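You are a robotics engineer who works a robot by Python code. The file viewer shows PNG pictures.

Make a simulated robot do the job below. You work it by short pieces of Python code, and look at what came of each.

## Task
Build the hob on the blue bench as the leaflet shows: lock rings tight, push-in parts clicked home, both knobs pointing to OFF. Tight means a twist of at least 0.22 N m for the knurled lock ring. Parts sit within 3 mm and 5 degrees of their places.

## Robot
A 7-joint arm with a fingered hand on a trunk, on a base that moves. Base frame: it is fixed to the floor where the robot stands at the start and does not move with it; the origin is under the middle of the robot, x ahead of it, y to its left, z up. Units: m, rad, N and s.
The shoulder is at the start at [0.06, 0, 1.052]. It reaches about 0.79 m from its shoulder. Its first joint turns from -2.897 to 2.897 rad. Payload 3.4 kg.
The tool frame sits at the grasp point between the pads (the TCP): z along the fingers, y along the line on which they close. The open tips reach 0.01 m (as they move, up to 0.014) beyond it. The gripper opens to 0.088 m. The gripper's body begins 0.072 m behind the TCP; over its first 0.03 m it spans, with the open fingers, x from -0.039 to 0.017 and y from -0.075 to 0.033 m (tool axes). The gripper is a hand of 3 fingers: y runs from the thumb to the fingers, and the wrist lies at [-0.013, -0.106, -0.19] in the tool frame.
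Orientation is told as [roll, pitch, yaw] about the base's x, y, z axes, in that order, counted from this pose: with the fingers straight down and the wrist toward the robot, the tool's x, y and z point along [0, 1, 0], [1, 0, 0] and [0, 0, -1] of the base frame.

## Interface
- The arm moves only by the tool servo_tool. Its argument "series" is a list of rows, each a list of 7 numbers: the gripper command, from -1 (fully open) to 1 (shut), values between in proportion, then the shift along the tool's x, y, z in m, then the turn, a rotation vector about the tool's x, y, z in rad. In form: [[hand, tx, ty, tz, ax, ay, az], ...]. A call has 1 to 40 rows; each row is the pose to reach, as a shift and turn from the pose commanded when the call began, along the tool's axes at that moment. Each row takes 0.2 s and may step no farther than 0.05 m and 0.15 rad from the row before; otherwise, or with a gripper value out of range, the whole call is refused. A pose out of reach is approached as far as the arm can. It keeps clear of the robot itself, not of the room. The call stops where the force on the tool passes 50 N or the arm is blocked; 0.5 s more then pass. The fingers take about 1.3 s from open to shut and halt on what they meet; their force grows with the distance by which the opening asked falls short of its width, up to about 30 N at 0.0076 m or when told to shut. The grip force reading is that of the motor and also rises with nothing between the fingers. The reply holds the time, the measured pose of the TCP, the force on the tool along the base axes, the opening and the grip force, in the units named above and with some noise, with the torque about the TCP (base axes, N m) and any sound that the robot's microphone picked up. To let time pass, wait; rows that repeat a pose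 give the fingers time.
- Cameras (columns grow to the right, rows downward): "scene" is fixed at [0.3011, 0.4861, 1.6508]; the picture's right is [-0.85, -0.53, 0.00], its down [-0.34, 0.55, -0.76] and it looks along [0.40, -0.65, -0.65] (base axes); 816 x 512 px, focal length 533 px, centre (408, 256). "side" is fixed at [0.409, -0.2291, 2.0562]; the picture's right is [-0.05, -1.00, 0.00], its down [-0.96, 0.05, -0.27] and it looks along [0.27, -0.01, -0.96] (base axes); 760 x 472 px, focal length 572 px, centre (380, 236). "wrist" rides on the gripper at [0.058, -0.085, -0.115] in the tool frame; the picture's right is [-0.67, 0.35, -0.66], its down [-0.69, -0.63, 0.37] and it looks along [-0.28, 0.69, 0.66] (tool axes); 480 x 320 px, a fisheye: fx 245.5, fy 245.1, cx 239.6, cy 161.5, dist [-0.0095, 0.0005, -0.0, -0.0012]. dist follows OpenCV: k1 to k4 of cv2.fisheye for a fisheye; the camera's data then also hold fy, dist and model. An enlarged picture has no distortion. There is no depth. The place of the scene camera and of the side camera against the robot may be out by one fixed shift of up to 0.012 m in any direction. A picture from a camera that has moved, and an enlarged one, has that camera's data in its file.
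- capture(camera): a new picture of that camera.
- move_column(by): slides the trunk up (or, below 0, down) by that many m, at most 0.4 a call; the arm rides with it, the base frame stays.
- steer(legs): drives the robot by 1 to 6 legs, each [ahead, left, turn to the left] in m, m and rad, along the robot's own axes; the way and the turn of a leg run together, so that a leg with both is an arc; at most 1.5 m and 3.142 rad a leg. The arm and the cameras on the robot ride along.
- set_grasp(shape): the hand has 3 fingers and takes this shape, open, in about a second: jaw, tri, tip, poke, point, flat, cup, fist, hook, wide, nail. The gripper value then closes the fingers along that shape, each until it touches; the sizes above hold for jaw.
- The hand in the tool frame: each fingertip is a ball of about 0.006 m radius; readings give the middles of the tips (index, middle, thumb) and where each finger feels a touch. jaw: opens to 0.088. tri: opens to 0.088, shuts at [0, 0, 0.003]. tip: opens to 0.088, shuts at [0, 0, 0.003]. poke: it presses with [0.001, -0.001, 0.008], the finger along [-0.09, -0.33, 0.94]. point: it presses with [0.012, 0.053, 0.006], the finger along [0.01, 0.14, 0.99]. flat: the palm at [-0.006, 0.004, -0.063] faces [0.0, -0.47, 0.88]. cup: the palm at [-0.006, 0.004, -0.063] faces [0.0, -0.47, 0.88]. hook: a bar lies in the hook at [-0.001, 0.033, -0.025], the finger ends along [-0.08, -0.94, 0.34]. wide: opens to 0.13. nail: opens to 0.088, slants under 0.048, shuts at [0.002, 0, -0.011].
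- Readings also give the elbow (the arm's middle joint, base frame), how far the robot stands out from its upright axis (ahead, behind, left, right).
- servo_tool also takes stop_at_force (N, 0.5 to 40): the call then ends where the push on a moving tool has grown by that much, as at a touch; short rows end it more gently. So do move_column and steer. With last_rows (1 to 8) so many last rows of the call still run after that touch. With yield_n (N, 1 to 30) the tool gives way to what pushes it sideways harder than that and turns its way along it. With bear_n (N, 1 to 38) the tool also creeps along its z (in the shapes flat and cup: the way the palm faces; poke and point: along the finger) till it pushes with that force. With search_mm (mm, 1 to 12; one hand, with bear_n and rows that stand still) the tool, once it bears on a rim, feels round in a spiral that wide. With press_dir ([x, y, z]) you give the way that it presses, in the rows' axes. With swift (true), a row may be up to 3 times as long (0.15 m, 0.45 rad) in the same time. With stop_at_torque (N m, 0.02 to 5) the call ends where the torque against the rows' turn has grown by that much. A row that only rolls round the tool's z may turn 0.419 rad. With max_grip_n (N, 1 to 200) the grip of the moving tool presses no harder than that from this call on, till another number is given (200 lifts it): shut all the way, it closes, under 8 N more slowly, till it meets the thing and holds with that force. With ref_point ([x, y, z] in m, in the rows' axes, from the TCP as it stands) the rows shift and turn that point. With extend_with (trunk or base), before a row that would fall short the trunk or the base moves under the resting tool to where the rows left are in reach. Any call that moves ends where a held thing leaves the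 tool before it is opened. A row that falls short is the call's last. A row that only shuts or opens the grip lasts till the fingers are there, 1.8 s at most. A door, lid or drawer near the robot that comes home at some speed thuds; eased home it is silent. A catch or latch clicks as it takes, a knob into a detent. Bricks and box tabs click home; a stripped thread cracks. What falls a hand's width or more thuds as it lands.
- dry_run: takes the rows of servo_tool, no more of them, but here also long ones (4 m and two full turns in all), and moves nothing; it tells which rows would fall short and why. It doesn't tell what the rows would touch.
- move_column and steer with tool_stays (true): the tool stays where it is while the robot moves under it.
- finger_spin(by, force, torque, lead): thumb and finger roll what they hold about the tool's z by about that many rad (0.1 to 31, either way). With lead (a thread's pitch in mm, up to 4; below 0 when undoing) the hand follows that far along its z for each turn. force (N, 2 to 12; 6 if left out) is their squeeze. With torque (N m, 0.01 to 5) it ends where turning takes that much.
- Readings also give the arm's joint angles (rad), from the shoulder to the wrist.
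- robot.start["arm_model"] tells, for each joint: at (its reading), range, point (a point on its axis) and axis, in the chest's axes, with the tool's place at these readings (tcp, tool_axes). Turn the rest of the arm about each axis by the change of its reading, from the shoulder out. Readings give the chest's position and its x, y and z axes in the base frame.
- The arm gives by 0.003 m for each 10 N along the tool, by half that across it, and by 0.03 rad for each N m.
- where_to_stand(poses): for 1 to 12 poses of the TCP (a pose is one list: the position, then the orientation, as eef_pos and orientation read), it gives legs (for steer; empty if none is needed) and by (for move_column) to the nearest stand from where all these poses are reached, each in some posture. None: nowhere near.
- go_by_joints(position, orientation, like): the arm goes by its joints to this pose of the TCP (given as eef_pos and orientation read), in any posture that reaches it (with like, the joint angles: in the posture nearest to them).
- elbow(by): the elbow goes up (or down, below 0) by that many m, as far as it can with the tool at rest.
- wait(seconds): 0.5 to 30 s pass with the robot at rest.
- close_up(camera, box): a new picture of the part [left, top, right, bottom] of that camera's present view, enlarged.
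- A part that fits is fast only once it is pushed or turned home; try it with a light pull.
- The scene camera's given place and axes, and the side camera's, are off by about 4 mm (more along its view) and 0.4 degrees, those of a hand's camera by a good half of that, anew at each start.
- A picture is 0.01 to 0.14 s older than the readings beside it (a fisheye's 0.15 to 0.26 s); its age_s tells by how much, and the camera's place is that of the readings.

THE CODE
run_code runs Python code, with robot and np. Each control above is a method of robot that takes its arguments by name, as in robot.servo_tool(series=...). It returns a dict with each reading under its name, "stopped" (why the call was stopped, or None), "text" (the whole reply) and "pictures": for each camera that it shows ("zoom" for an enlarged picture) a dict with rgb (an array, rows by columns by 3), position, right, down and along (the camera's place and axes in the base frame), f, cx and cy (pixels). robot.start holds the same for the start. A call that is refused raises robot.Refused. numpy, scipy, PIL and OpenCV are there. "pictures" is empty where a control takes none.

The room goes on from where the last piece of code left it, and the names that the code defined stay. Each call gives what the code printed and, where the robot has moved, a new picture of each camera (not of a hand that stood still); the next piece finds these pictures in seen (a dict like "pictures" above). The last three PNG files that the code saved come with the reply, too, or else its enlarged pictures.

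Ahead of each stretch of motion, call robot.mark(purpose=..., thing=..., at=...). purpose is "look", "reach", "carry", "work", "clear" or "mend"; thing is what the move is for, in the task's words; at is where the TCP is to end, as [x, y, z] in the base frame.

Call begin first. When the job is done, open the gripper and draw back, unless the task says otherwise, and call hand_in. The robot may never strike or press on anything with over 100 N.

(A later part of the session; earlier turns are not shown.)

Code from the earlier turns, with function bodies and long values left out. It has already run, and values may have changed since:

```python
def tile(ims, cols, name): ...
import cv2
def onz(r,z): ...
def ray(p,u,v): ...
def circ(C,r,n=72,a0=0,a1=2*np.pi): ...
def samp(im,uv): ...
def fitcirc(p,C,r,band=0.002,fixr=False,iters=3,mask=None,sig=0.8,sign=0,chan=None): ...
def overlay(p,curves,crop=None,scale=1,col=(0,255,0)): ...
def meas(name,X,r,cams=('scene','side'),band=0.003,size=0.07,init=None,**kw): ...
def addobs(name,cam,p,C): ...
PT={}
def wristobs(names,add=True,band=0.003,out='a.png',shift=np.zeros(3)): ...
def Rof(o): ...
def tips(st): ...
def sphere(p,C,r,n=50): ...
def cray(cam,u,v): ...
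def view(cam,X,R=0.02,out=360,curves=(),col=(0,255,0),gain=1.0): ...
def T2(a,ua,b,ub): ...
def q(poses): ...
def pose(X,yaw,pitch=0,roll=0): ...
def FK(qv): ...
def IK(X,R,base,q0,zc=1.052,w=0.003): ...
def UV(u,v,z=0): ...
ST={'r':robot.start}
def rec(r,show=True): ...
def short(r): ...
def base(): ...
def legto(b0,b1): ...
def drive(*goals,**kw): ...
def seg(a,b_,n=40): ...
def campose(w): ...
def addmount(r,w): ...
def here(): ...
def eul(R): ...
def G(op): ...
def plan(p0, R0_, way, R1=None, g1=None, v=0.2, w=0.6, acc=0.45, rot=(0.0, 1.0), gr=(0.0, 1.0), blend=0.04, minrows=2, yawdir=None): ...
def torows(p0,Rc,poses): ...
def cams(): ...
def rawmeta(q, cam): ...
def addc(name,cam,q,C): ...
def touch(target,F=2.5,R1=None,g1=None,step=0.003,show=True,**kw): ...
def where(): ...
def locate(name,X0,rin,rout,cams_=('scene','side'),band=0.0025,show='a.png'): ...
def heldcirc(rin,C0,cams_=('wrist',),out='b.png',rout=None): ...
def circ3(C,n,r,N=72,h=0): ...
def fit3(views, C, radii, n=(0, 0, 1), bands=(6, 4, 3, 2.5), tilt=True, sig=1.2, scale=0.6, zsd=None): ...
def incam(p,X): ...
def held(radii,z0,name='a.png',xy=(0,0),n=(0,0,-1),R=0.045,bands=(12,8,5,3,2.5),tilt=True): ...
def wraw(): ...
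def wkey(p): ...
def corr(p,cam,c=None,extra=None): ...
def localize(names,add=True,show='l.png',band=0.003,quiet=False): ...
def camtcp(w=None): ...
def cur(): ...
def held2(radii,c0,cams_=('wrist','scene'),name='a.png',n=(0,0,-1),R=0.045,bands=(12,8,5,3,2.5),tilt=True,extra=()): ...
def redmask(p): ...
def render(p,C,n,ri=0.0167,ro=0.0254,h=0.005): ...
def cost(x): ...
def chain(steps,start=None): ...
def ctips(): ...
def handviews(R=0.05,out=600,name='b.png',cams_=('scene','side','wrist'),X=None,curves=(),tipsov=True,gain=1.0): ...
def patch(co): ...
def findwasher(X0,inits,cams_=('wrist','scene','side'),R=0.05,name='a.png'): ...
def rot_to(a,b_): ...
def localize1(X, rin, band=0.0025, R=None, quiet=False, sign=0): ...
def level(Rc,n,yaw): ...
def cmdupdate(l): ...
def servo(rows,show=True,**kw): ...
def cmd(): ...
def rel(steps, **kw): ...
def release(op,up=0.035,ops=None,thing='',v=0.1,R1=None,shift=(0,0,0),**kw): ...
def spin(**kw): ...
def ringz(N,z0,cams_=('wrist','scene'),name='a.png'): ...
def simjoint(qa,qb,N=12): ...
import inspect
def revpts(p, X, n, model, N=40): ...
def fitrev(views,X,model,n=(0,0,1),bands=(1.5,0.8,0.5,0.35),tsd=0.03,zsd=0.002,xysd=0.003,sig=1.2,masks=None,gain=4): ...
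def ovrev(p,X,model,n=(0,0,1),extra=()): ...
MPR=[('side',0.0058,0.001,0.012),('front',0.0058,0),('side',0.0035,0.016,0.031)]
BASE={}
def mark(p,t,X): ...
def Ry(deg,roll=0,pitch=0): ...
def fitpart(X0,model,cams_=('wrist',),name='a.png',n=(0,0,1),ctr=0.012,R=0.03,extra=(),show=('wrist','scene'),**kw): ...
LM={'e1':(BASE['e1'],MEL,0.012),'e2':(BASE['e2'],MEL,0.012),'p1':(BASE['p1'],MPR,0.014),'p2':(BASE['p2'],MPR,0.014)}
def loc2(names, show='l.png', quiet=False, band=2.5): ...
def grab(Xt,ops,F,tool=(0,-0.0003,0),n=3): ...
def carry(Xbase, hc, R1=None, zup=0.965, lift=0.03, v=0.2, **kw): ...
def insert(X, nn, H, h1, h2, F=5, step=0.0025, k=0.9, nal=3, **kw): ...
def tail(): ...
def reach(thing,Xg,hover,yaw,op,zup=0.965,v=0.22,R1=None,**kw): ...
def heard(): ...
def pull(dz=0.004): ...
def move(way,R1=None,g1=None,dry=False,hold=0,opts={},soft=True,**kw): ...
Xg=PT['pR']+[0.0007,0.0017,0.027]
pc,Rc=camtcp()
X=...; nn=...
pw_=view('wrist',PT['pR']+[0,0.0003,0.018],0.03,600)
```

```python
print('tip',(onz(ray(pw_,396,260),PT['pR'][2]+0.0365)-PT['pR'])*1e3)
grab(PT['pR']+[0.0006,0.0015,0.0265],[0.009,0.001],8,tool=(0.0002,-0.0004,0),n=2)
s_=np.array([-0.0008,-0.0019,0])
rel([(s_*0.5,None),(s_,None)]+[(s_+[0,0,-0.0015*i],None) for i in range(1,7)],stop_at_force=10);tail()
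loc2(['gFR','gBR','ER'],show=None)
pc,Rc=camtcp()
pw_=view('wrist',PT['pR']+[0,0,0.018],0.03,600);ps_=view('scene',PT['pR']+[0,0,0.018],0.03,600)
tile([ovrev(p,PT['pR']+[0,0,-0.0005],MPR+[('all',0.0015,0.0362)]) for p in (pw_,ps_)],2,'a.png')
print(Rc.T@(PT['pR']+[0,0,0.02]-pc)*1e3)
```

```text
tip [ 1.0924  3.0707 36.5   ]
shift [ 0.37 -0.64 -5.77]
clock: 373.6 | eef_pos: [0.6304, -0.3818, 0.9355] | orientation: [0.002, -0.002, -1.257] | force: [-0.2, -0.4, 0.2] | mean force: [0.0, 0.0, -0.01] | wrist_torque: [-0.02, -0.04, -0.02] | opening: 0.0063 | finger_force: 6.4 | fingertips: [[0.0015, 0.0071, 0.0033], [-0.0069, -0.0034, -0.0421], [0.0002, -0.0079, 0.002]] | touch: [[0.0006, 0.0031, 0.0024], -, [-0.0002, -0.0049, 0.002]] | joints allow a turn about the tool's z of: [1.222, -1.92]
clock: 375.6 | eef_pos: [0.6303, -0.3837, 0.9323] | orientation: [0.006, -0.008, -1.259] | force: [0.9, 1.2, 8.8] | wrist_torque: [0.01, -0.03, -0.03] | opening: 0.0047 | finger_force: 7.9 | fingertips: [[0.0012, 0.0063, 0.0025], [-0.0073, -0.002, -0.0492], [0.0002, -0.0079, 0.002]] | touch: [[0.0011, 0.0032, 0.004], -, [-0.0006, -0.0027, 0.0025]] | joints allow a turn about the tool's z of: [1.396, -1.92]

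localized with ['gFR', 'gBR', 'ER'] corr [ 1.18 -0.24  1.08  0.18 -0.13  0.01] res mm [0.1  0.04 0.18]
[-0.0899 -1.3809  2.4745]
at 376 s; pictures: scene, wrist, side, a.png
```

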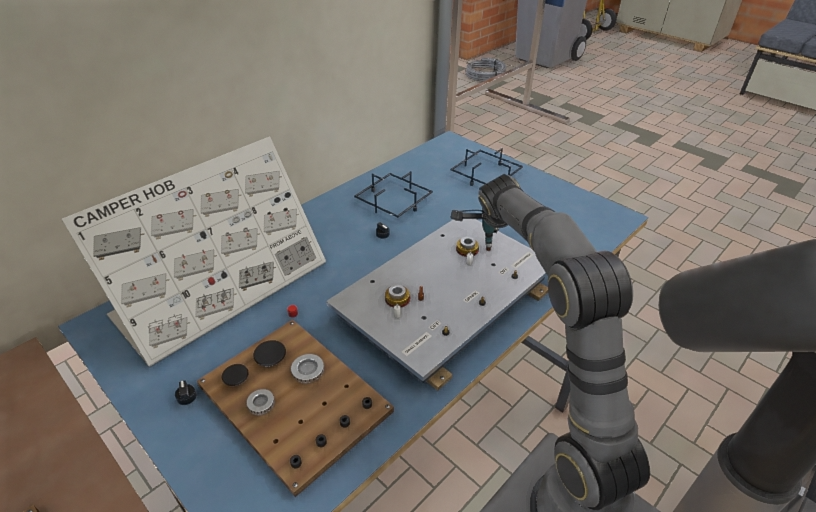

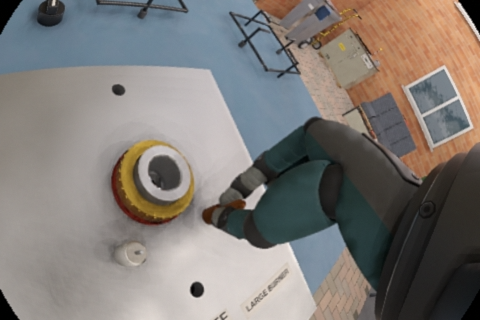

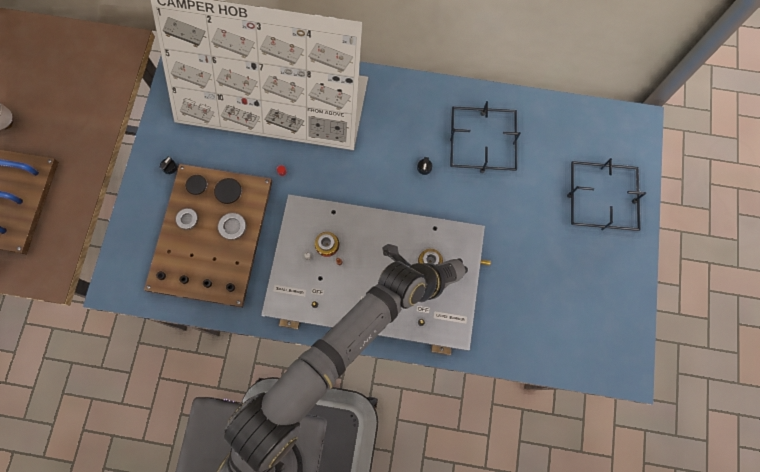

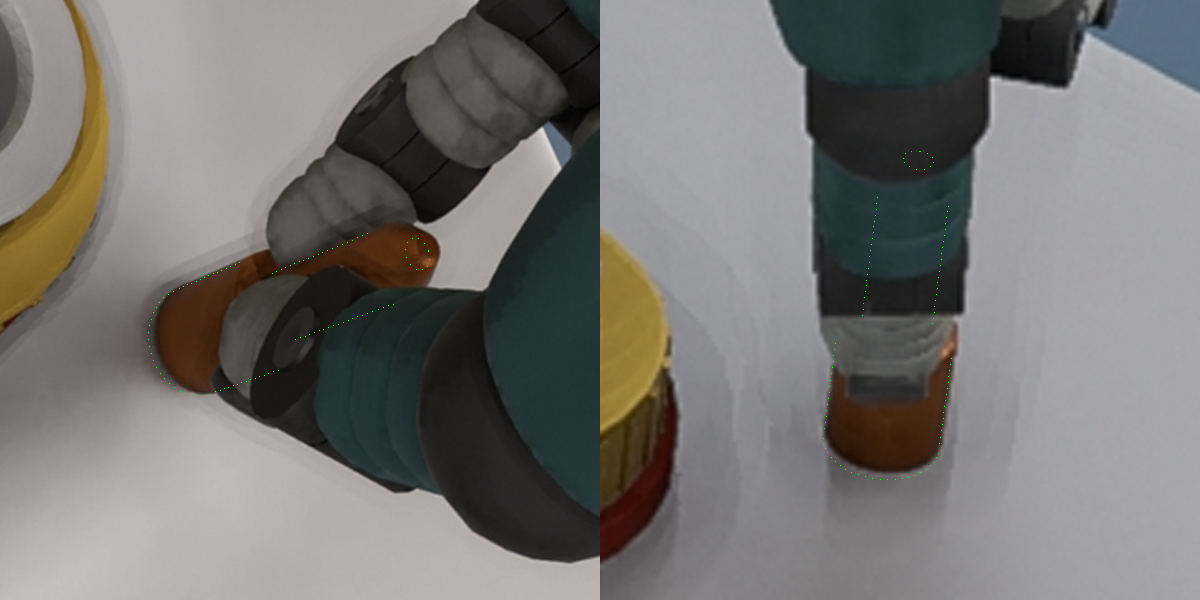

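```python
release(0.021,up=0.036,thing='right copper probe',v=0.12)
MGR=[('side',0.0084,0.001,0.010),('front',0.0084,0.0002),('back',0.0083,0.0108)]
for k in ('g1','g2','g3','g4'):
    vs=[view(c,PT[k]-[0,0,0.005],0.018,400) for c in ('scene','side')]
    X,nn,q_=fitrev(vs,PT[k]-[0,0,0.0108],MGR,tsd=0.003);print(k,X,(X-PT[k])*1e3,q_);BASE[k]=X
reach('black grommet',np.r_[BASE['g4'][:2],0.8775],0.012,-10,0.032,zup=0.98,v=0.24)
loc2(['g1','g2','g3','g4','crL','crS'],show=None)
X,nn=fitpart(BASE['g4'],MGR,zsd=0.0001,tsd=0.002,name='b.png',ctr=0.006)
pc,Rc=camtcp();print('tips-part',(ctips()[[0,2]]-X)*1e3,'reading-cam',(here()[0]-pc)*1e3,'cmd-cam',(cmd()[0]-pc)*1e3)
ims=[]
for k in ('pL','pR'):
    for c in ('scene','side'): ims.append(ovrev(view(c,PT[k]+[0,0,0.017],0.026,360),PT[k]+[0,0,-0.0002],MPR+[('all',0.0015,0.0362)]))
ims.append(cv2.resize(robot.close_up(camera='side',box=[238,58,268,88])['pictures']['zoom']['rgb'],(360,360)))
ims.append(cv2.resize(robot.close_up(camera='scene',box=[188,224,216,252])['pictures']['zoom']['rgb'],(360,360)))
tile(ims,4,'a.png')
```

```text
clock: 379.4 | eef_pos: [0.6315, -0.3858, 0.9615] | orientation: [-0.004, -0.001, -1.259] | force: [-0.3, -0.9, -0.6] | wrist_torque: [-0.01, -0.01, 0.0] | opening: 0.0218 | finger_force: 0.0 | fingertips: [[0.0, 0.0168, 0.0035], [-0.007, -0.0039, -0.0399], [-0.0003, -0.0171, 0.0027]] | joints allow a turn about the tool's z of: [1.222, -1.745]
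g1 [0.6756 0.2075 0.8658] [  0.0026  -0.0523 -10.9716] 0.574468085106383
g2 [0.6648 0.1586 0.8658] [  0.0266  -0.1057 -11.0127] 0.6256684491978609
g3 [0.654  0.1097 0.8659] [ -0.0269  -0.1511 -10.9106] 0.6720430107526881
g4 [0.6431 0.0609 0.8659] [ -0.0723  -0.0913 -10.8671] 0.6595744680851063
clock: 383.1 | eef_pos: [0.644, 0.0624, 0.8874] | orientation: [0.005, 0.0, -0.391] | force: [-0.3, 0.5, -0.2] | wrist_torque: [-0.03, 0.02, 0.03] | opening: 0.0312 | finger_force: 0.1 | fingertips: [[-0.0001, 0.022, 0.0029], [-0.007, -0.0039, -0.0399], [0.0, -0.0227, 0.0029]] | joints allow a turn about the tool's z of: [2.269, -0.349]
  rejected crL 0.18
  rejected crS 0.17
localized with ['g1', 'g2', 'g3', 'g4'] corr [-0.37 -1.7   0.34  0.03 -0.25  1.89] res mm [0.01 0.06 0.06 0.09]
part [0.6423 0.0624 0.8679] tilt [ 0. -0.] q 0.93
tips-part [[ 22.661   -7.7842  18.4031]
 [-18.6155   9.3723  18.3489]] reading-cam [-0.6514 -0.7283 -1.7364] cmd-cam [-1.2281 -1.7487 -0.3364]
at 383 s; pictures: scene, wrist, side, b.png, a.png
```

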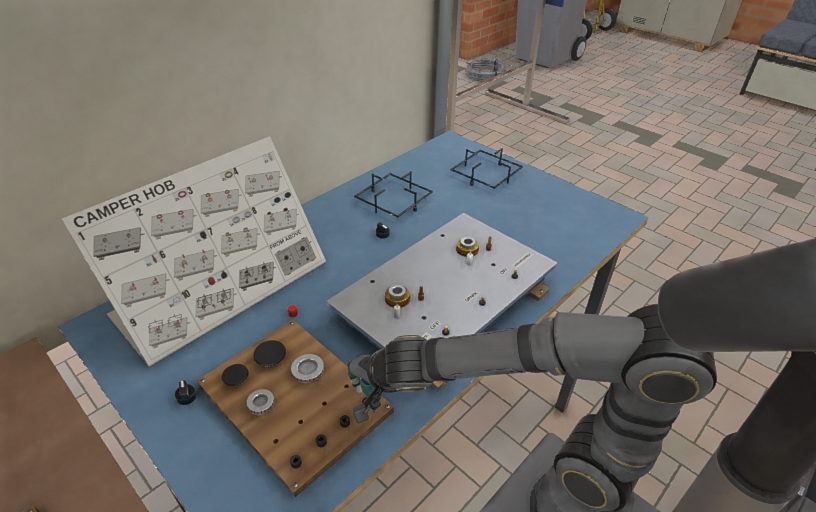

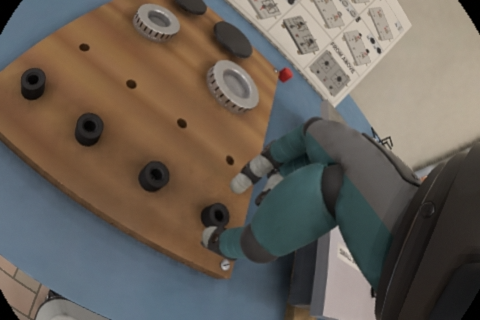

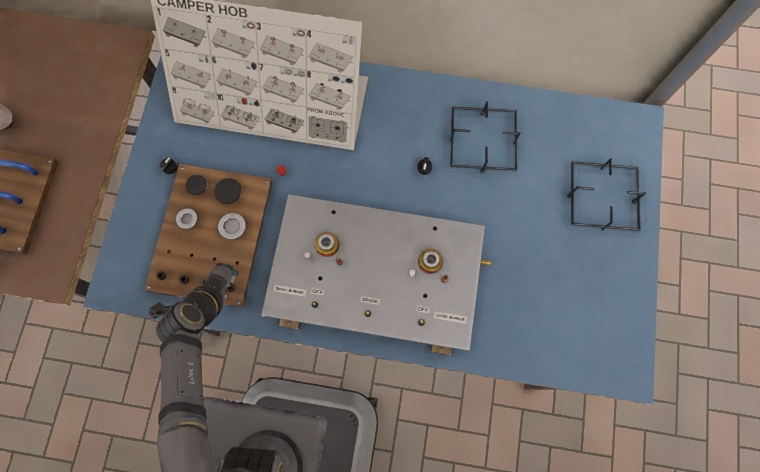

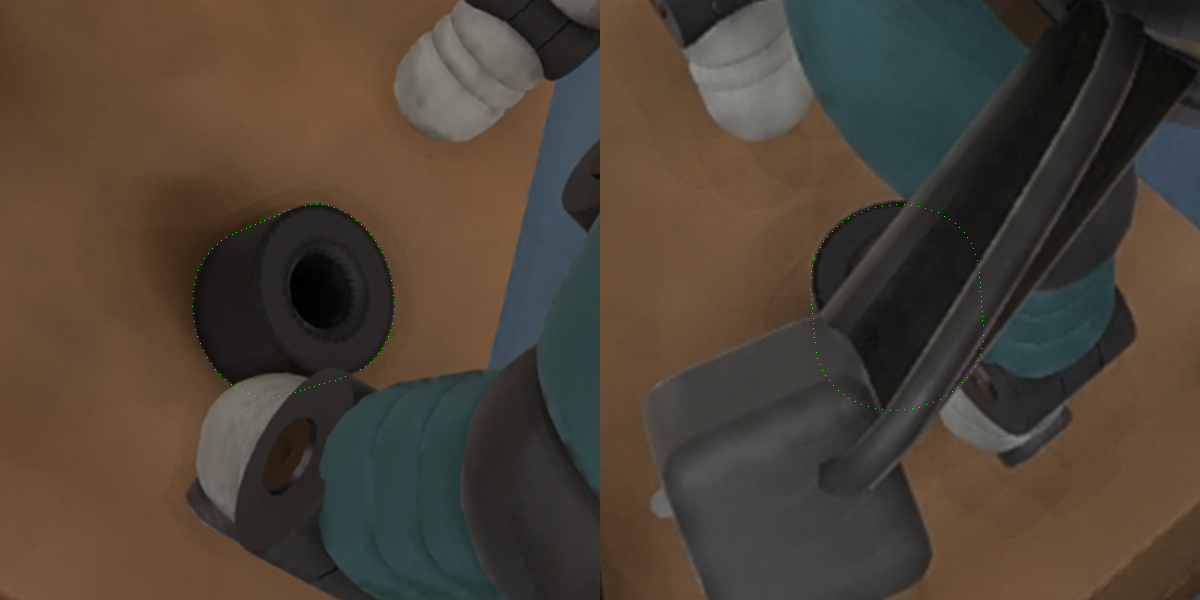

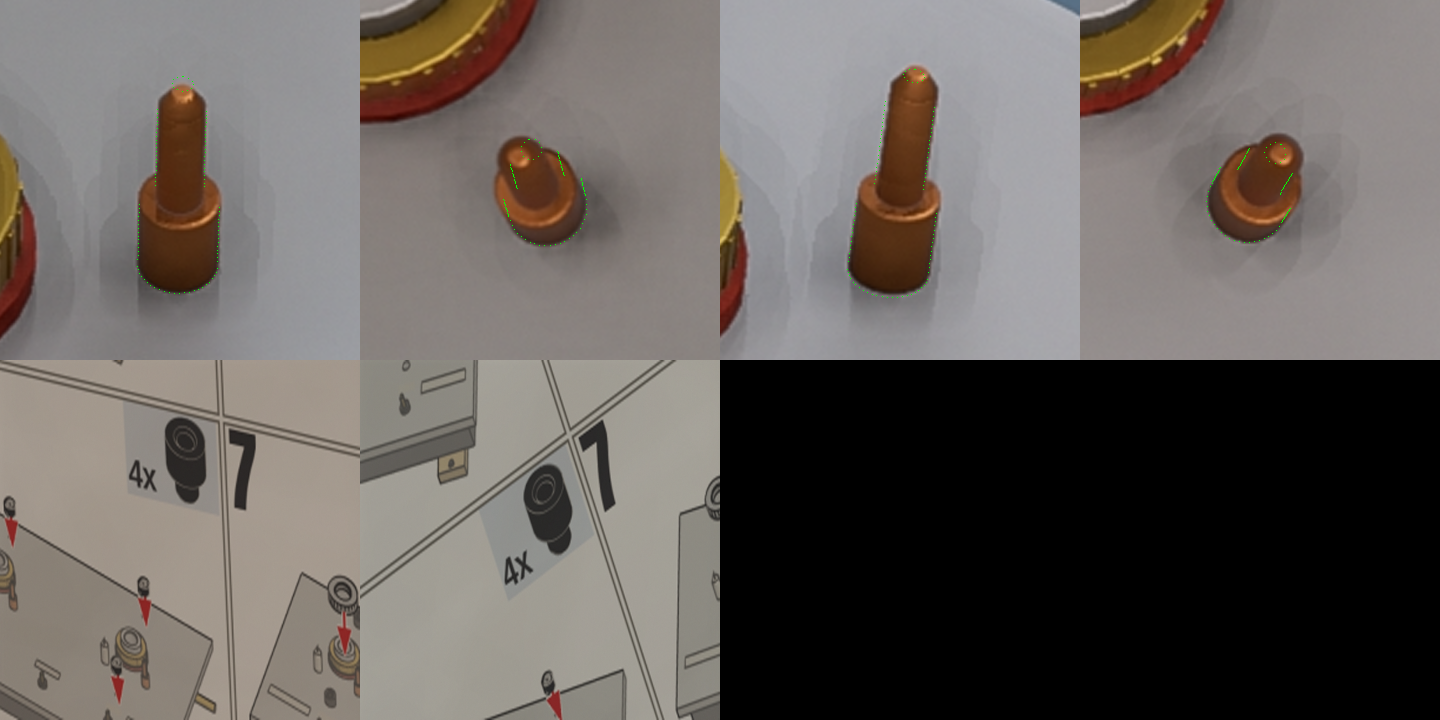

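```python
src=inspect.getsource(fitrev).replace("[(y-x00)/np.array([xysd,xysd,zsd,tsd,tsd])]","[np.tile((y-x00)/np.array([xysd,xysd,zsd,tsd,tsd])/10,100)]").replace("f(x)[:-5]","f(x)[:-500]")
exec(src)
va,vb=[view(c,PT['pL']+[0,0,0.017],0.026,360) for c in ('scene','side')]
t,e=T2(va,(181,92),vb,(160,158));print('tip of left probe',(t-PT['pL'])*1e3,e)
vs=[view(c,PT['g3']-[0,0,0.005],0.016,400) for c in ('wrist','scene','side')]+[view('wrist',PT['g2']-[0,0,0.005],0.016,400),view('wrist',PT['g4']-[0,0,0.005],0.016,400)]
for r_ in (0.0083,0.0084,0.0085,0.0086):
    for h_ in (0.0104,0.0108,0.0112):
        M_=[('side',r_,0.001,0.010),('front',r_,0.0002),('back',r_-0.0001,h_)]
        X,nn,q_=fitrev(vs[:3],BASE['g3'],M_,tsd=0.002,bands=(0.8,0.5,0.3));print(r_,h_,np.round((X-BASE['g3'])*1e3,2),round(q_,2))
tile([ovrev(p,BASE[k],MGR) for p,k in zip(vs,('g3','g3','g3','g2','g4'))],3,'a.png')
```

```text
tip of left probe [-0.9946  1.7405 36.1748] 0.24
0.0083 0.0104 [-0.11  0.2   0.95] 0.65
0.0083 0.0108 [-0.11  0.18  0.57] 0.66
0.0083 0.0112 [-0.38  0.42  0.5 ] 0.48
0.0084 0.0104 [0.01 0.17 0.64] 0.77
0.0084 0.0108 [-0.05  0.23  0.27] 0.65
0.0084 0.0112 [-0.03  0.23 -0.17] 0.8
0.0085 0.0104 [0.04 0.19 0.36] 0.72
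0.0085 0.0108 [ 0.04  0.19 -0.06] 0.85
0.0085 0.0112 [ 0.13  0.13 -0.44] 0.89
0.0086 0.0104 [0.1  0.13 0.04] 0.69
0.0086 0.0108 [ 0.2   0.08 -0.36] 0.78
0.0086 0.0112 [ 0.34  0.   -0.85] 0.67
at 383 s; pictures: a.png
```

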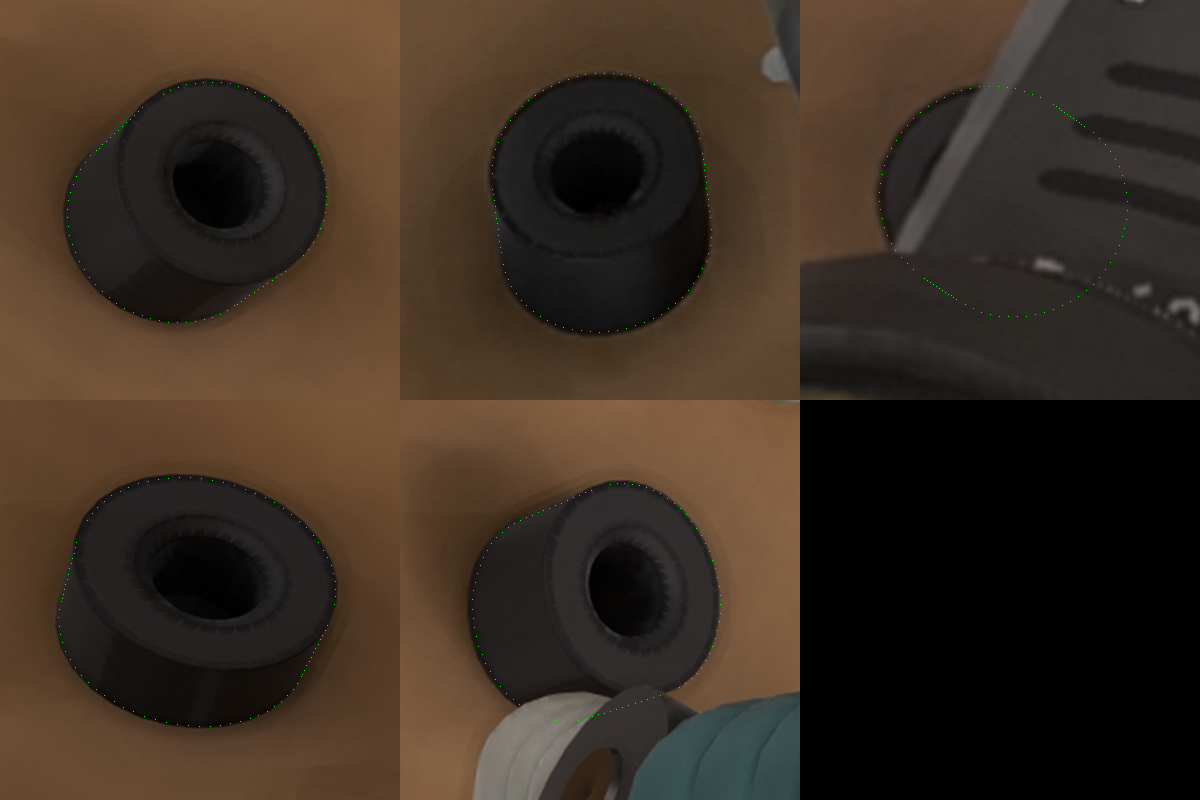

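```python
MGR=[('side',0.0085,0.001,0.010),('front',0.0085,0.0002),('back',0.0084,0.011)]
for k in ('g1','g2','g3','g4'): BASE[k]=np.r_[PT[k][:2],0.8657];LM[k]=(BASE[k],MGR,0.006)
LM['PR']=(PT['pR']+[0,0,0.0],MPR,0.014);del LM['PL']
loc2(['g1','g2','g3','g4','crL','crS'],show=None)
grab(np.r_[BASE['g4'][:2],0.8775],[0.02,0.007,0.007],12,tool=(0.0006,-0.0004,0))
loc2(['g1','g2','g3','crS','crL'],show=None)
X,nn=fitpart(BASE['g4'],MGR,zsd=0.0002,tsd=0.02,ctr=0.006)
pc,Rc=camtcp();hc=Rc.T@(X-pc);nt=Rc.T@nn;print('in tool',hc*1e3,'moved',(X-BASE['g4'])*1e3)
```

```text
rejected crL 0.19
  rejected crS 0.17
localized with ['g1', 'g2', 'g3', 'g4'] corr [-0.38 -1.72  0.25  0.19  0.15  0.91] res mm [0.03 0.01 0.05 0.02]
shift [ -1.29  -2.88 -11.76]
clock: 386.0 | eef_pos: [0.6427, 0.0598, 0.8779] | orientation: [0.005, 0.0, -0.391] | force: [0.2, -0.6, -0.1] | mean force: [-0.02, 0.13, -0.04] | wrist_torque: [0.01, 0.0, -0.04] | opening: 0.0153 | finger_force: 11.9 | fingertips: [[0.0017, 0.0116, 0.0028], [-0.0074, -0.0026, -0.0467], [-0.0001, -0.0107, 0.0024]] | touch: [[0.0009, 0.0082, 0.0022], -, [-0.0016, -0.0059, 0.0021]] | joints allow a turn about the tool's z of: [2.793, -0.349]
  rejected crL 0.16
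localized with ['g1', 'g2', 'g3'] corr [ 0.01  0.47  0.34 -0.09  0.08 -0.38] res mm [0.01 0.03 0.02]
part [0.6429 0.061  0.866 ] tilt [0.89 0.29] q 0.92
in tool [ 1.7832 -0.6596 10.3053] moved [-0.2986  0.022   0.2739]
at 386 s; pictures: scene, wrist, side, a.png
```

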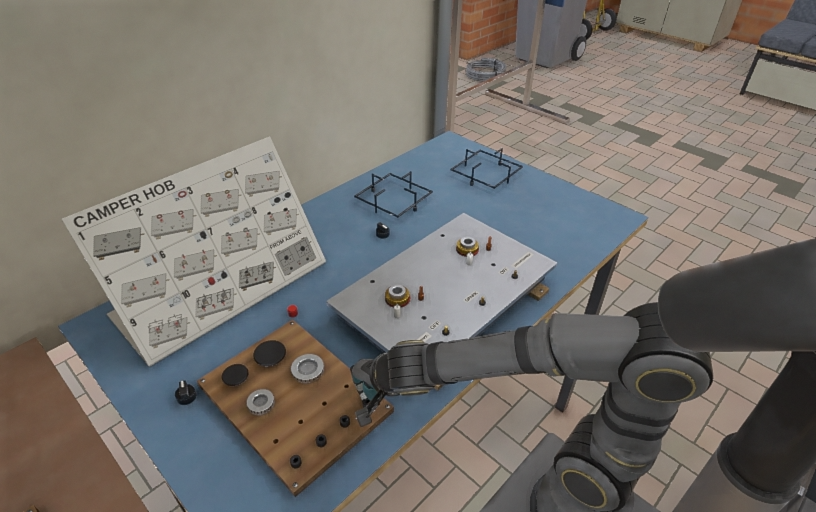

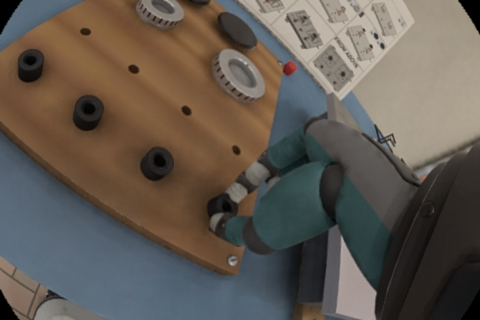

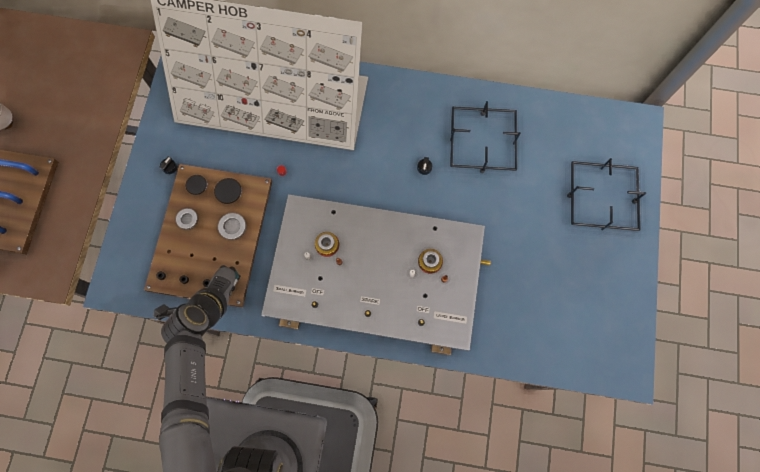

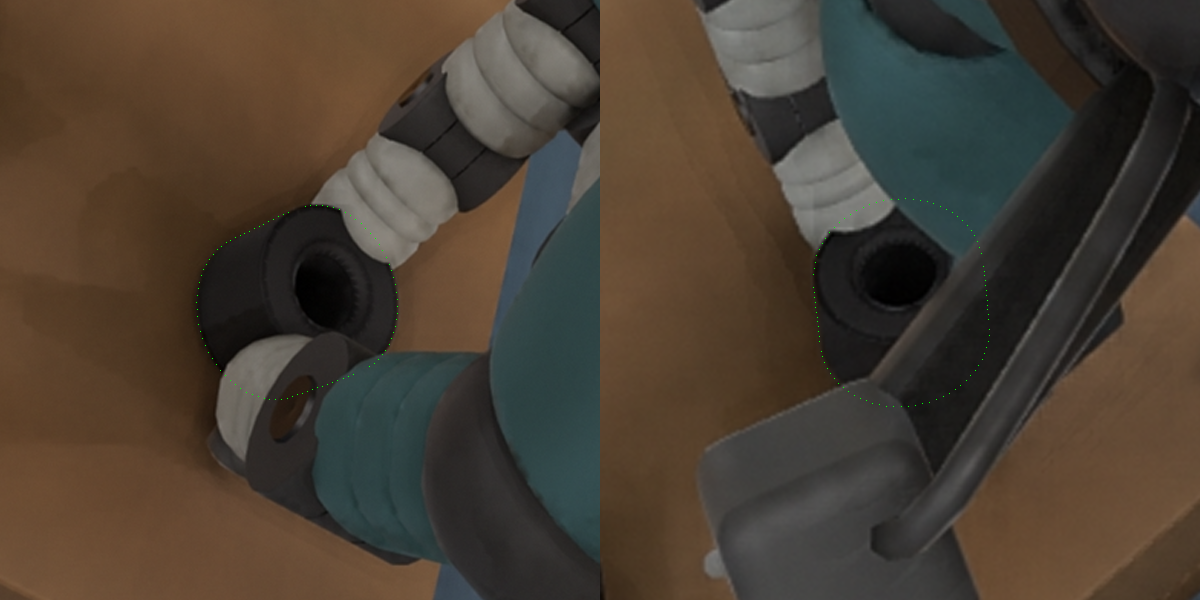

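```python
del LM['g4']
MGR2=MGR+[('side',0.0049,-0.0095,-0.007)]
mark('carry','black grommet',PT['gBR']+[0,0,0.0105])
carry(PT['gBR']+[0,0,0.022],hc,R1=Ry(-30),zup=0.99,v=0.24)
loc2(['gBR','gFR','ER','PR','gBL','gFL','EL','nR'])
pc,Rc=camtcp()
X,nn=fitpart(pc+Rc@hc,MGR,n=Rc@nt,cams_=('wrist','scene'),zsd=0.0003,tsd=0.04,ctr=-0.002,extra=[circ(PT['gBR'],0.00518,80)],name='b.png',R=0.028)
print('in tool',Rc.T@(X-pc)*1e3,'off',(X-PT['gBR'])*1e3,'cmd-cam',(cmd()[0]-pc)*1e3)
```

```text
clock: 390.6 | eef_pos: [0.7391, -0.3749, 0.9428] | orientation: [-0.002, 0.001, -0.742] | force: [0.0, 0.5, 0.0] | wrist_torque: [0.02, -0.01, -0.02] | opening: 0.0149 | finger_force: 11.7 | fingertips: [[0.0002, 0.0112, 0.0027], [-0.0078, -0.002, -0.0504], [0.0002, -0.0113, 0.0022]] | touch: [[0.001, 0.0072, 0.0022], -, [0.0008, -0.0077, 0.0022]] | joints allow a turn about the tool's z of: [0.873, -0.873]
localized with ['gBR'] corr [-0.18 -0.2   0.02  0.14 -0.12  0.05] res mm [0.]
part [ 0.74   -0.3736  0.9319] tilt [ 1.73 -2.33] q 0.7
in tool [ 2.5513 -0.4514 10.4013] off [ 0.869  -0.2965 22.2004] cmd-cam [ 0.0036  0.7405 -0.0289]
at 391 s; pictures: scene, wrist, side, l.png, b.png
```

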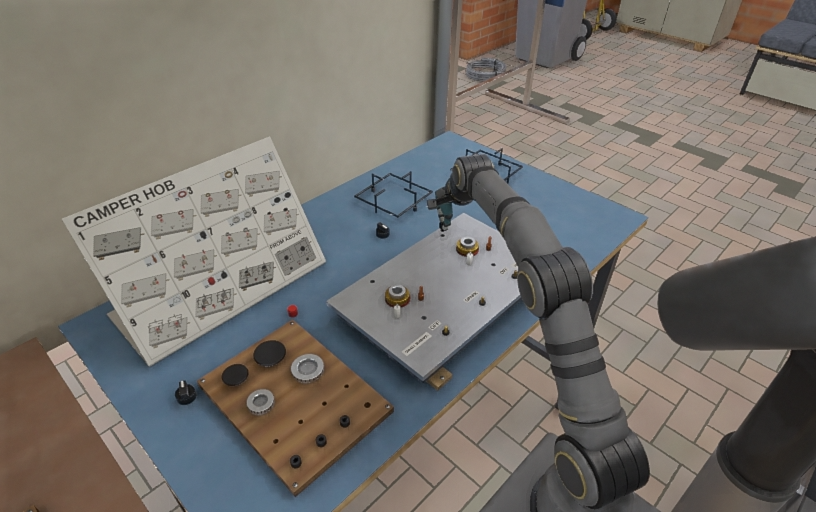

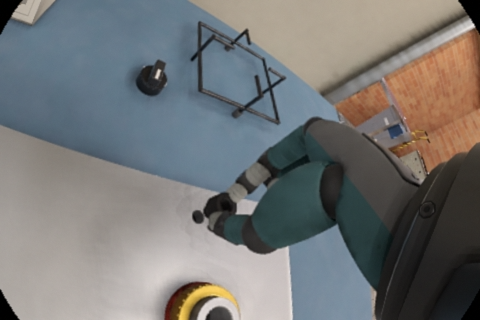

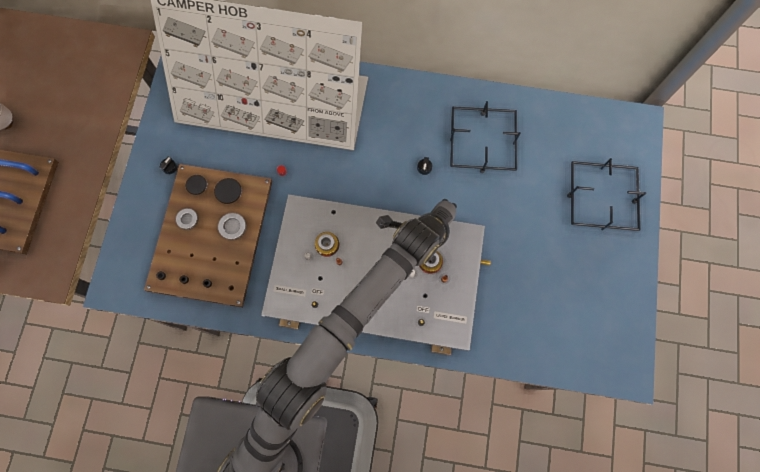

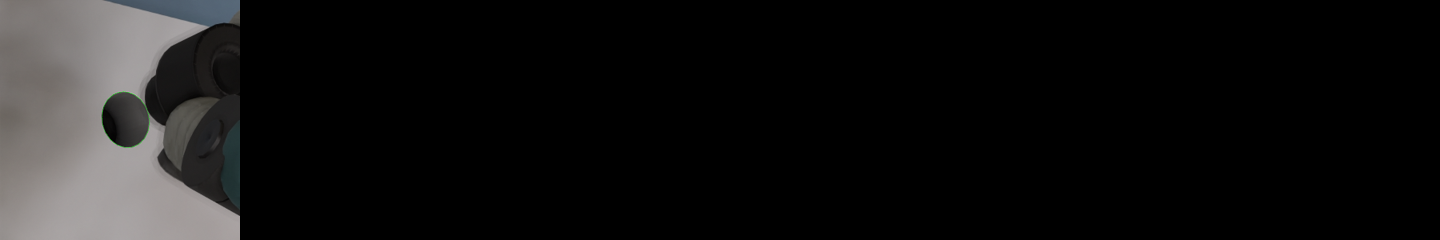

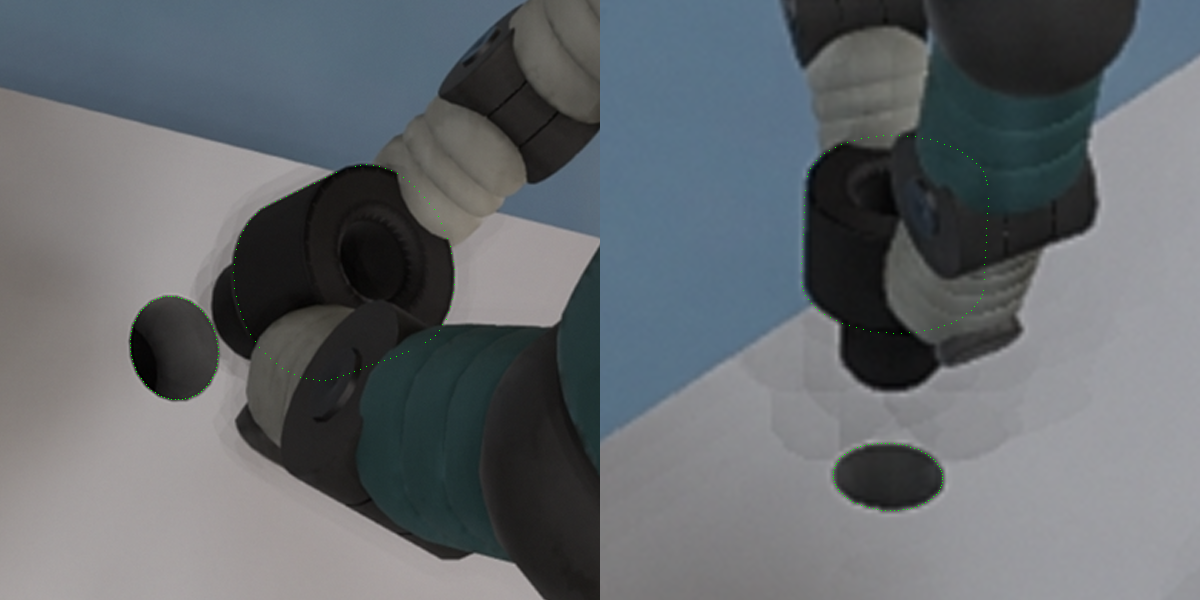

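```python
mark('work','black grommet',PT['gBR']+[0,0,0.0105])
insert(X,nn*[0.5,0.5,1],PT['gBR'],0.013,-0.004,F=11);tail()
def chk(H,model,names,ctr=0.006,cams_=('wrist','scene'),name='a.png'):
    loc2(names,show=None,quiet=True);pc,Rc=camtcp()
    X,nn=fitpart(H+[0,0,0.0005],model,cams_=cams_,zsd=0.003,tsd=0.03,xysd=0.0002,ctr=ctr,name=name,bands=(2.5,1.5,0.8,0.5,0.35))
    print('in tool',np.round(Rc.T@(X-pc)*1e3,2),'off',np.round((X-H)*1e3,2),'cmd-cam',np.round((cmd()[0]-pc)*1e3,2));return X,nn
X,nn=chk(PT['gBR'],MGR,['nR','ER','PR'],cams_=('scene',))
```

```text
clock: 393.2 | eef_pos: [0.7377, -0.3739, 0.9206] | orientation: [-0.008, -0.022, -0.74] | force: [3.3, -0.1, 7.0] | wrist_torque: [0.03, -0.03, 0.02] | opening: 0.0153 | finger_force: 12.1 | fingertips: [[-0.0003, 0.0116, 0.0032], [-0.0078, -0.002, -0.0504], [-0.0005, -0.0108, 0.0011]] | touch: [[0.0, 0.0083, 0.0029], -, [0.0005, -0.0089, 0.0031]] | joints allow a turn about the tool's z of: [1.047, -1.047] | heard: snap
heard: snap
localized with [] corr [0. 0. 0. 0. 0. 0.] res mm []
part [ 0.739  -0.3733  0.9098] tilt [-0.21  0.2 ] q 0.9
in tool [2.18 0.12 9.72] off [-0.13 -0.07  0.17] cmd-cam [ 0.15  0.36 -2.92]
at 393 s; pictures: scene, wrist, side, a.png
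```

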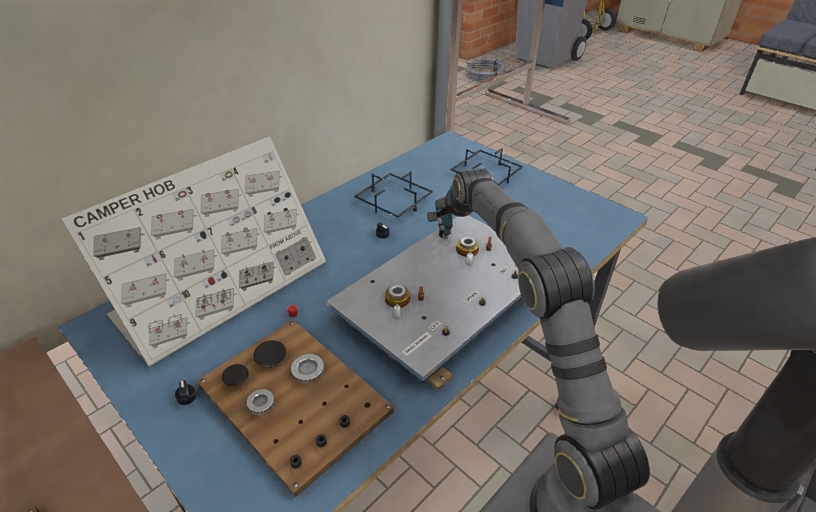

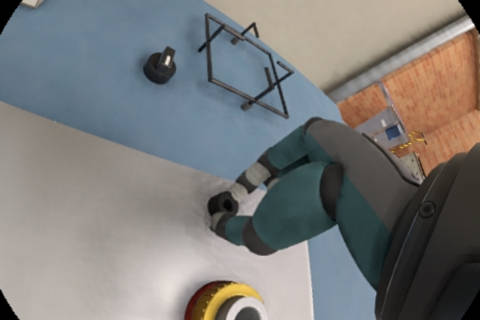

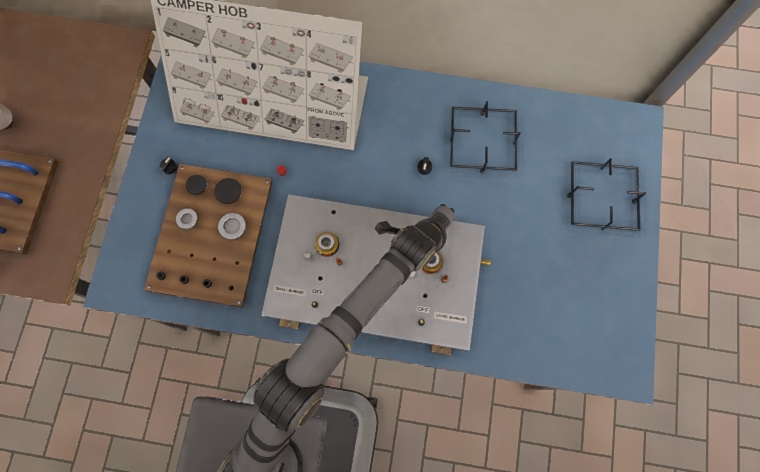

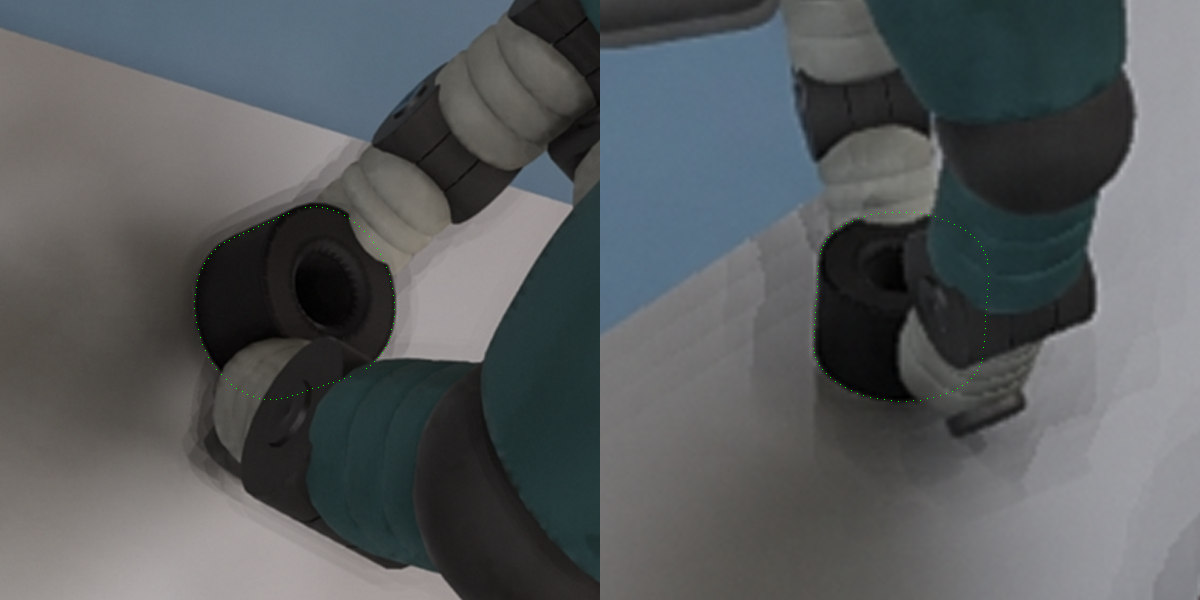

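```python
def pullok():
    r=pull((max(ST['r']['force'][2],0)+2.6)/1500);F=r.get('mean force',r['force'])[2];print('pull',F);return F<-1.2
ok=pullok()
X,nn=chk(PT['gBR'],MGR,['nR'],cams_=('scene',),name=None)
assert ok and X[2]-PT['gBR'][2]<0.0015
release(0.027,up=0.04,thing='black grommet',v=0.12)
LM['GBR']=(PT['gBR']+[0,0,0.0002],MGR,0.006)
reach('second black grommet',np.r_[BASE['g3'][:2],0.8775],0.012,-5,0.032,zup=0.985,v=0.24)
loc2(['g1','g2','g3','crL','crS'],show=None)
pc,Rc=camtcp();print('tips-part',(ctips()[[0,2]]-BASE['g3'])*1e3,'reading-cam',(here()[0]-pc)*1e3,'cmd-cam',(cmd()[0]-pc)*1e3)
X,nn=fitpart(PT['gBR'],MGR,cams_=('scene','side'),show=('scene','side'),zsd=0.002,tsd=0.03,ctr=0.006,R=0.02,name='b.png');print('gBR',(X-PT['gBR'])*1e3)
```

```text
clock: 394.2 | eef_pos: [0.7378, -0.3747, 0.9221] | orientation: [-0.008, -0.016, -0.739] | force: [2.0, 1.4, -2.5] | mean force: [1.41, 1.47, -1.83] | wrist_torque: [-0.01, -0.02, -0.01] | opening: 0.0152 | finger_force: 12.3 | fingertips: [[-0.0001, 0.0105, 0.0031], [-0.0078, -0.002, -0.0504], [0.0003, -0.012, 0.0016]] | touch: [[-0.0006, 0.0078, 0.003], -, [0.0, -0.0069, 0.0024]] | joints allow a turn about the tool's z of: [1.047, -0.873]

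rose 1.5 mm
pull -1.83
localized with [] corr [0. 0. 0. 0. 0. 0.] res mm []
part [ 0.739  -0.3733  0.9098] tilt [-0.02  0.19] q 0.9
in tool [ 2.98 -0.69 11.53] off [-0.15 -0.07  0.17] cmd-cam [0.46 1.27 1.57]
clock: 396.3 | eef_pos: [0.737, -0.3752, 0.9613] | orientation: [-0.009, -0.016, -0.742] | force: [-0.3, 0.4, -1.0] | wrist_torque: [-0.02, -0.02, -0.02] | opening: 0.0265 | finger_force: 0.1 | fingertips: [[-0.0005, 0.019, 0.0026], [-0.0073, -0.0027, -0.0398], [0.0004, -0.0198, 0.0025]] | joints allow a turn about the tool's z of: [0.873, -0.873]
clock: 400.4 | eef_pos: [0.6533, 0.1111, 0.8899] | orientation: [0.003, 0.001, -0.304] | force: [0.0, 0.3, 0.3] | wrist_torque: [0.03, 0.01, 0.0] | opening: 0.0306 | finger_force: 0.0 | fingertips: [[0.0005, 0.0222, 0.003], [-0.0073, -0.0027, -0.0398], [-0.0004, -0.0231, 0.0026]] | joints allow a turn about the tool's z of: [2.269, -0.349]
  rejected crL 0.24
  rejected crS 0.14
localized with ['g1', 'g2', 'g3'] corr [-0.02 -1.06 -0.29  0.24 -0.09  0.84] res mm [0.03 0.01 0.02]
tips-part [[ 21.2657  -5.9875  19.6493]
 [-22.2245   6.7207  20.0538]] reading-cam [-0.6243  1.0846  1.5485] cmd-cam [-0.1642  0.2412  1.2819]
part [ 0.7392 -0.3733  0.9098] tilt [-0.59  0.32] q 0.8
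gBR [ 0.0742 -0.0456  0.1829]
at 400 s; pictures: scene, wrist, side, b.png
```

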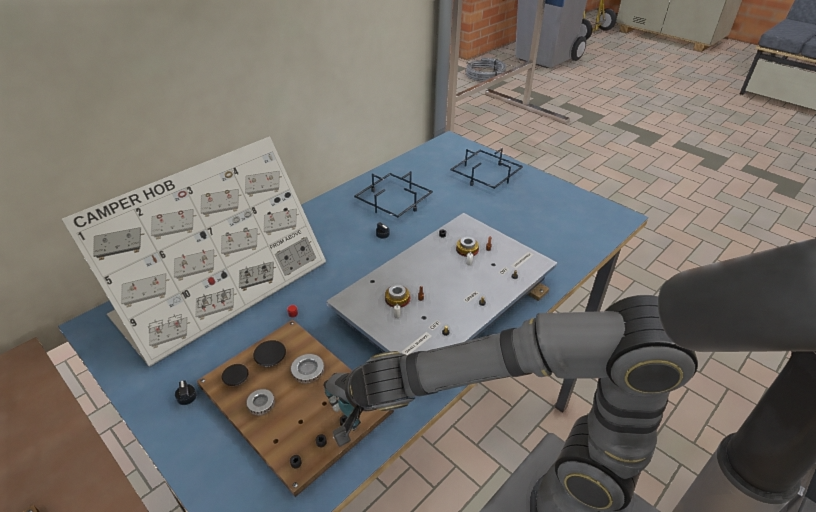

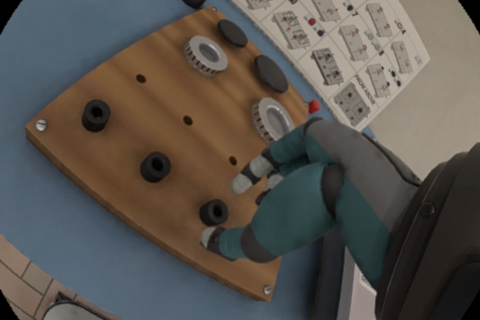

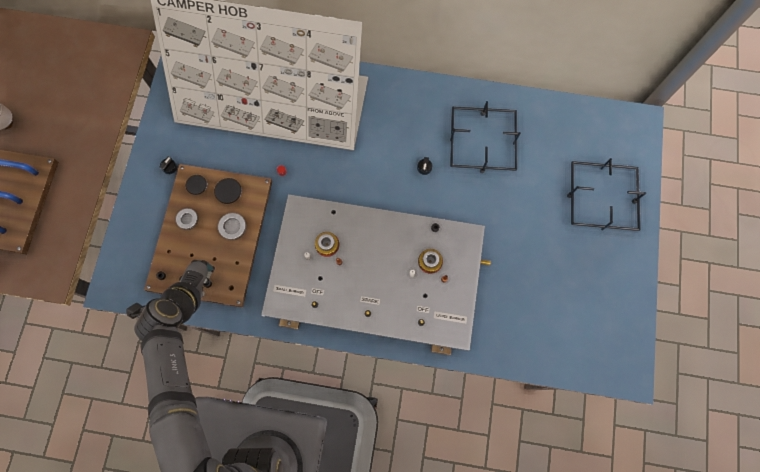

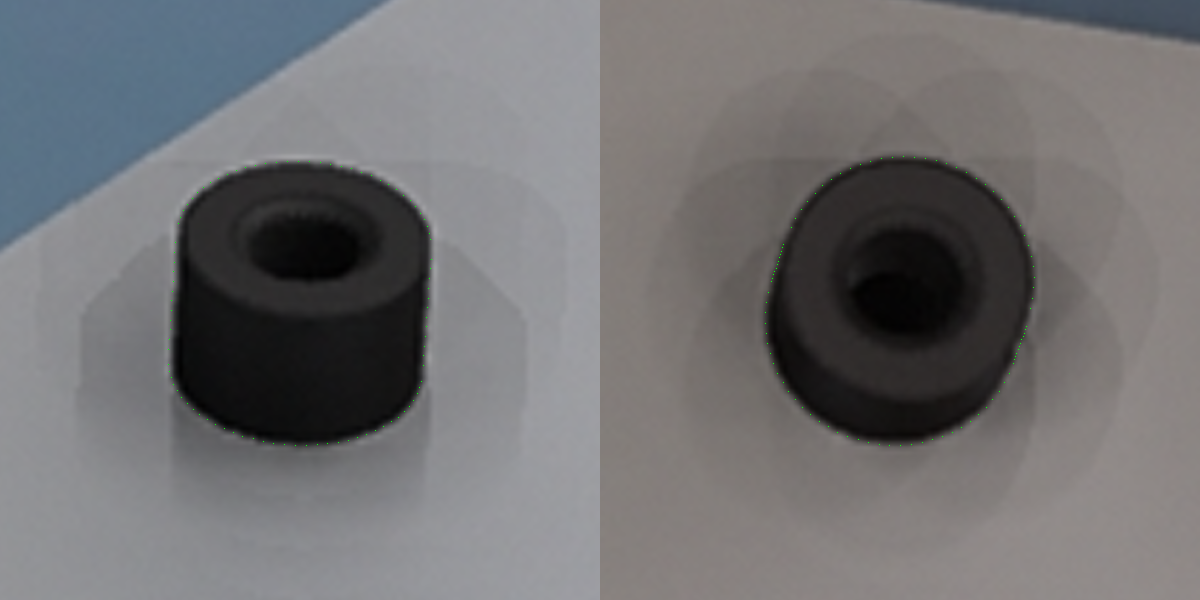

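```python
def pick_grommet(k,others):
    grab(np.r_[BASE[k][:2],0.8775],[0.02,0.007,0.007],12,tool=(0.0003,-0.0004,0))
    LM.pop(k);loc2(others,show=None,quiet=True)
    X,nn=fitpart(BASE[k],MGR,zsd=0.0002,tsd=0.02,ctr=0.006,name=None)
    pc,Rc=camtcp();hc=Rc.T@(X-pc);nt=Rc.T@nn;print('in tool',hc*1e3,'moved',(X-BASE[k])*1e3)
    r=ST['r'];assert 0.011<r['opening']<0.019 and r['finger_force']>6 and np.linalg.norm(hc[:2])<0.004
    return hc,nt
def over_hole(H,hc,nt,yaw,names,thing):
    mark('carry',thing,PT[H]+[0,0,0.011])
    carry(PT[H]+[0,0,0.021],hc,R1=Ry(yaw),zup=0.99,v=0.24)
    loc2(names,quiet=True);pc,Rc=camtcp()
    X,nn=fitpart(pc+Rc@hc,MGR,n=Rc@nt,cams_=('wrist','scene'),zsd=0.0002,tsd=0.015,ctr=-0.002,extra=[circ(PT[H],0.00518,80)],name='b.png',R=0.028)
    print('in tool',Rc.T@(X-pc)*1e3,'off',(X-PT[H])*1e3,'cmd-cam',(cmd()[0]-pc)*1e3);return X,nn
hc,nt=pick_grommet('g3',['g1','g2','crS'])
X,nn=over_hole('gFR',hc,nt,3,['gFR','ER','PR','gFL','gBL','GBR','EL'],'second black grommet')
```

```text
shift [  0.36  -0.59 -10.85]
clock: 403.2 | eef_pos: [0.6543, 0.1077, 0.8782] | orientation: [0.002, 0.001, -0.305] | force: [0.2, -0.5, 0.5] | mean force: [0.29, 0.17, 0.12] | wrist_torque: [-0.01, 0.01, 0.0] | opening: 0.0176 | finger_force: 5.7 | fingertips: [[0.0015, 0.0123, 0.0032], [-0.0071, -0.003, -0.0474], [-0.0002, -0.0127, 0.0023]] | touch: [[0.0013, 0.0078, 0.0033], -, [-0.0012, -0.008, 0.0007]] | joints allow a turn about the tool's z of: [2.618, -0.175]
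localized with ['g1', 'g2'] corr [-0.94  0.41  0.06 -0.13 -0.4  -0.38] res mm [0.03 0.02]
part [0.6539 0.1099 0.866 ] tilt [1.03 1.16] q 0.84
in tool [ 1.2416 -0.5551 11.8271] moved [-0.064   0.0552  0.2865]
Traceback (most recent call last):
  File "code143", line 15, in <module>
    hc,nt=pick_grommet('g3',['g1','g2','crS'])
          ~~~~~~~~~~~~^^^^^^^^^^^^^^^^^^^^^^^^
  File "code143", line 7, in pick_grommet
    r=ST['r'];assert 0.011<r['opening']<0.019 and r['finger_force']>6 and np.linalg.norm(hc[:2])<0.004
                     ^^^^^^^^^^^^^^^^^^^^^^^^^^^^^^^^^^^^^^^^^^^^^^^^^^^^^^^^^^^^^^^^^^^^^^^^^^^^^^^^^
AssertionError
at 403 s; pictures: scene, wrist, side, 1780_zoom.png, 1782_zoom.png, 1783_zoom.png
```

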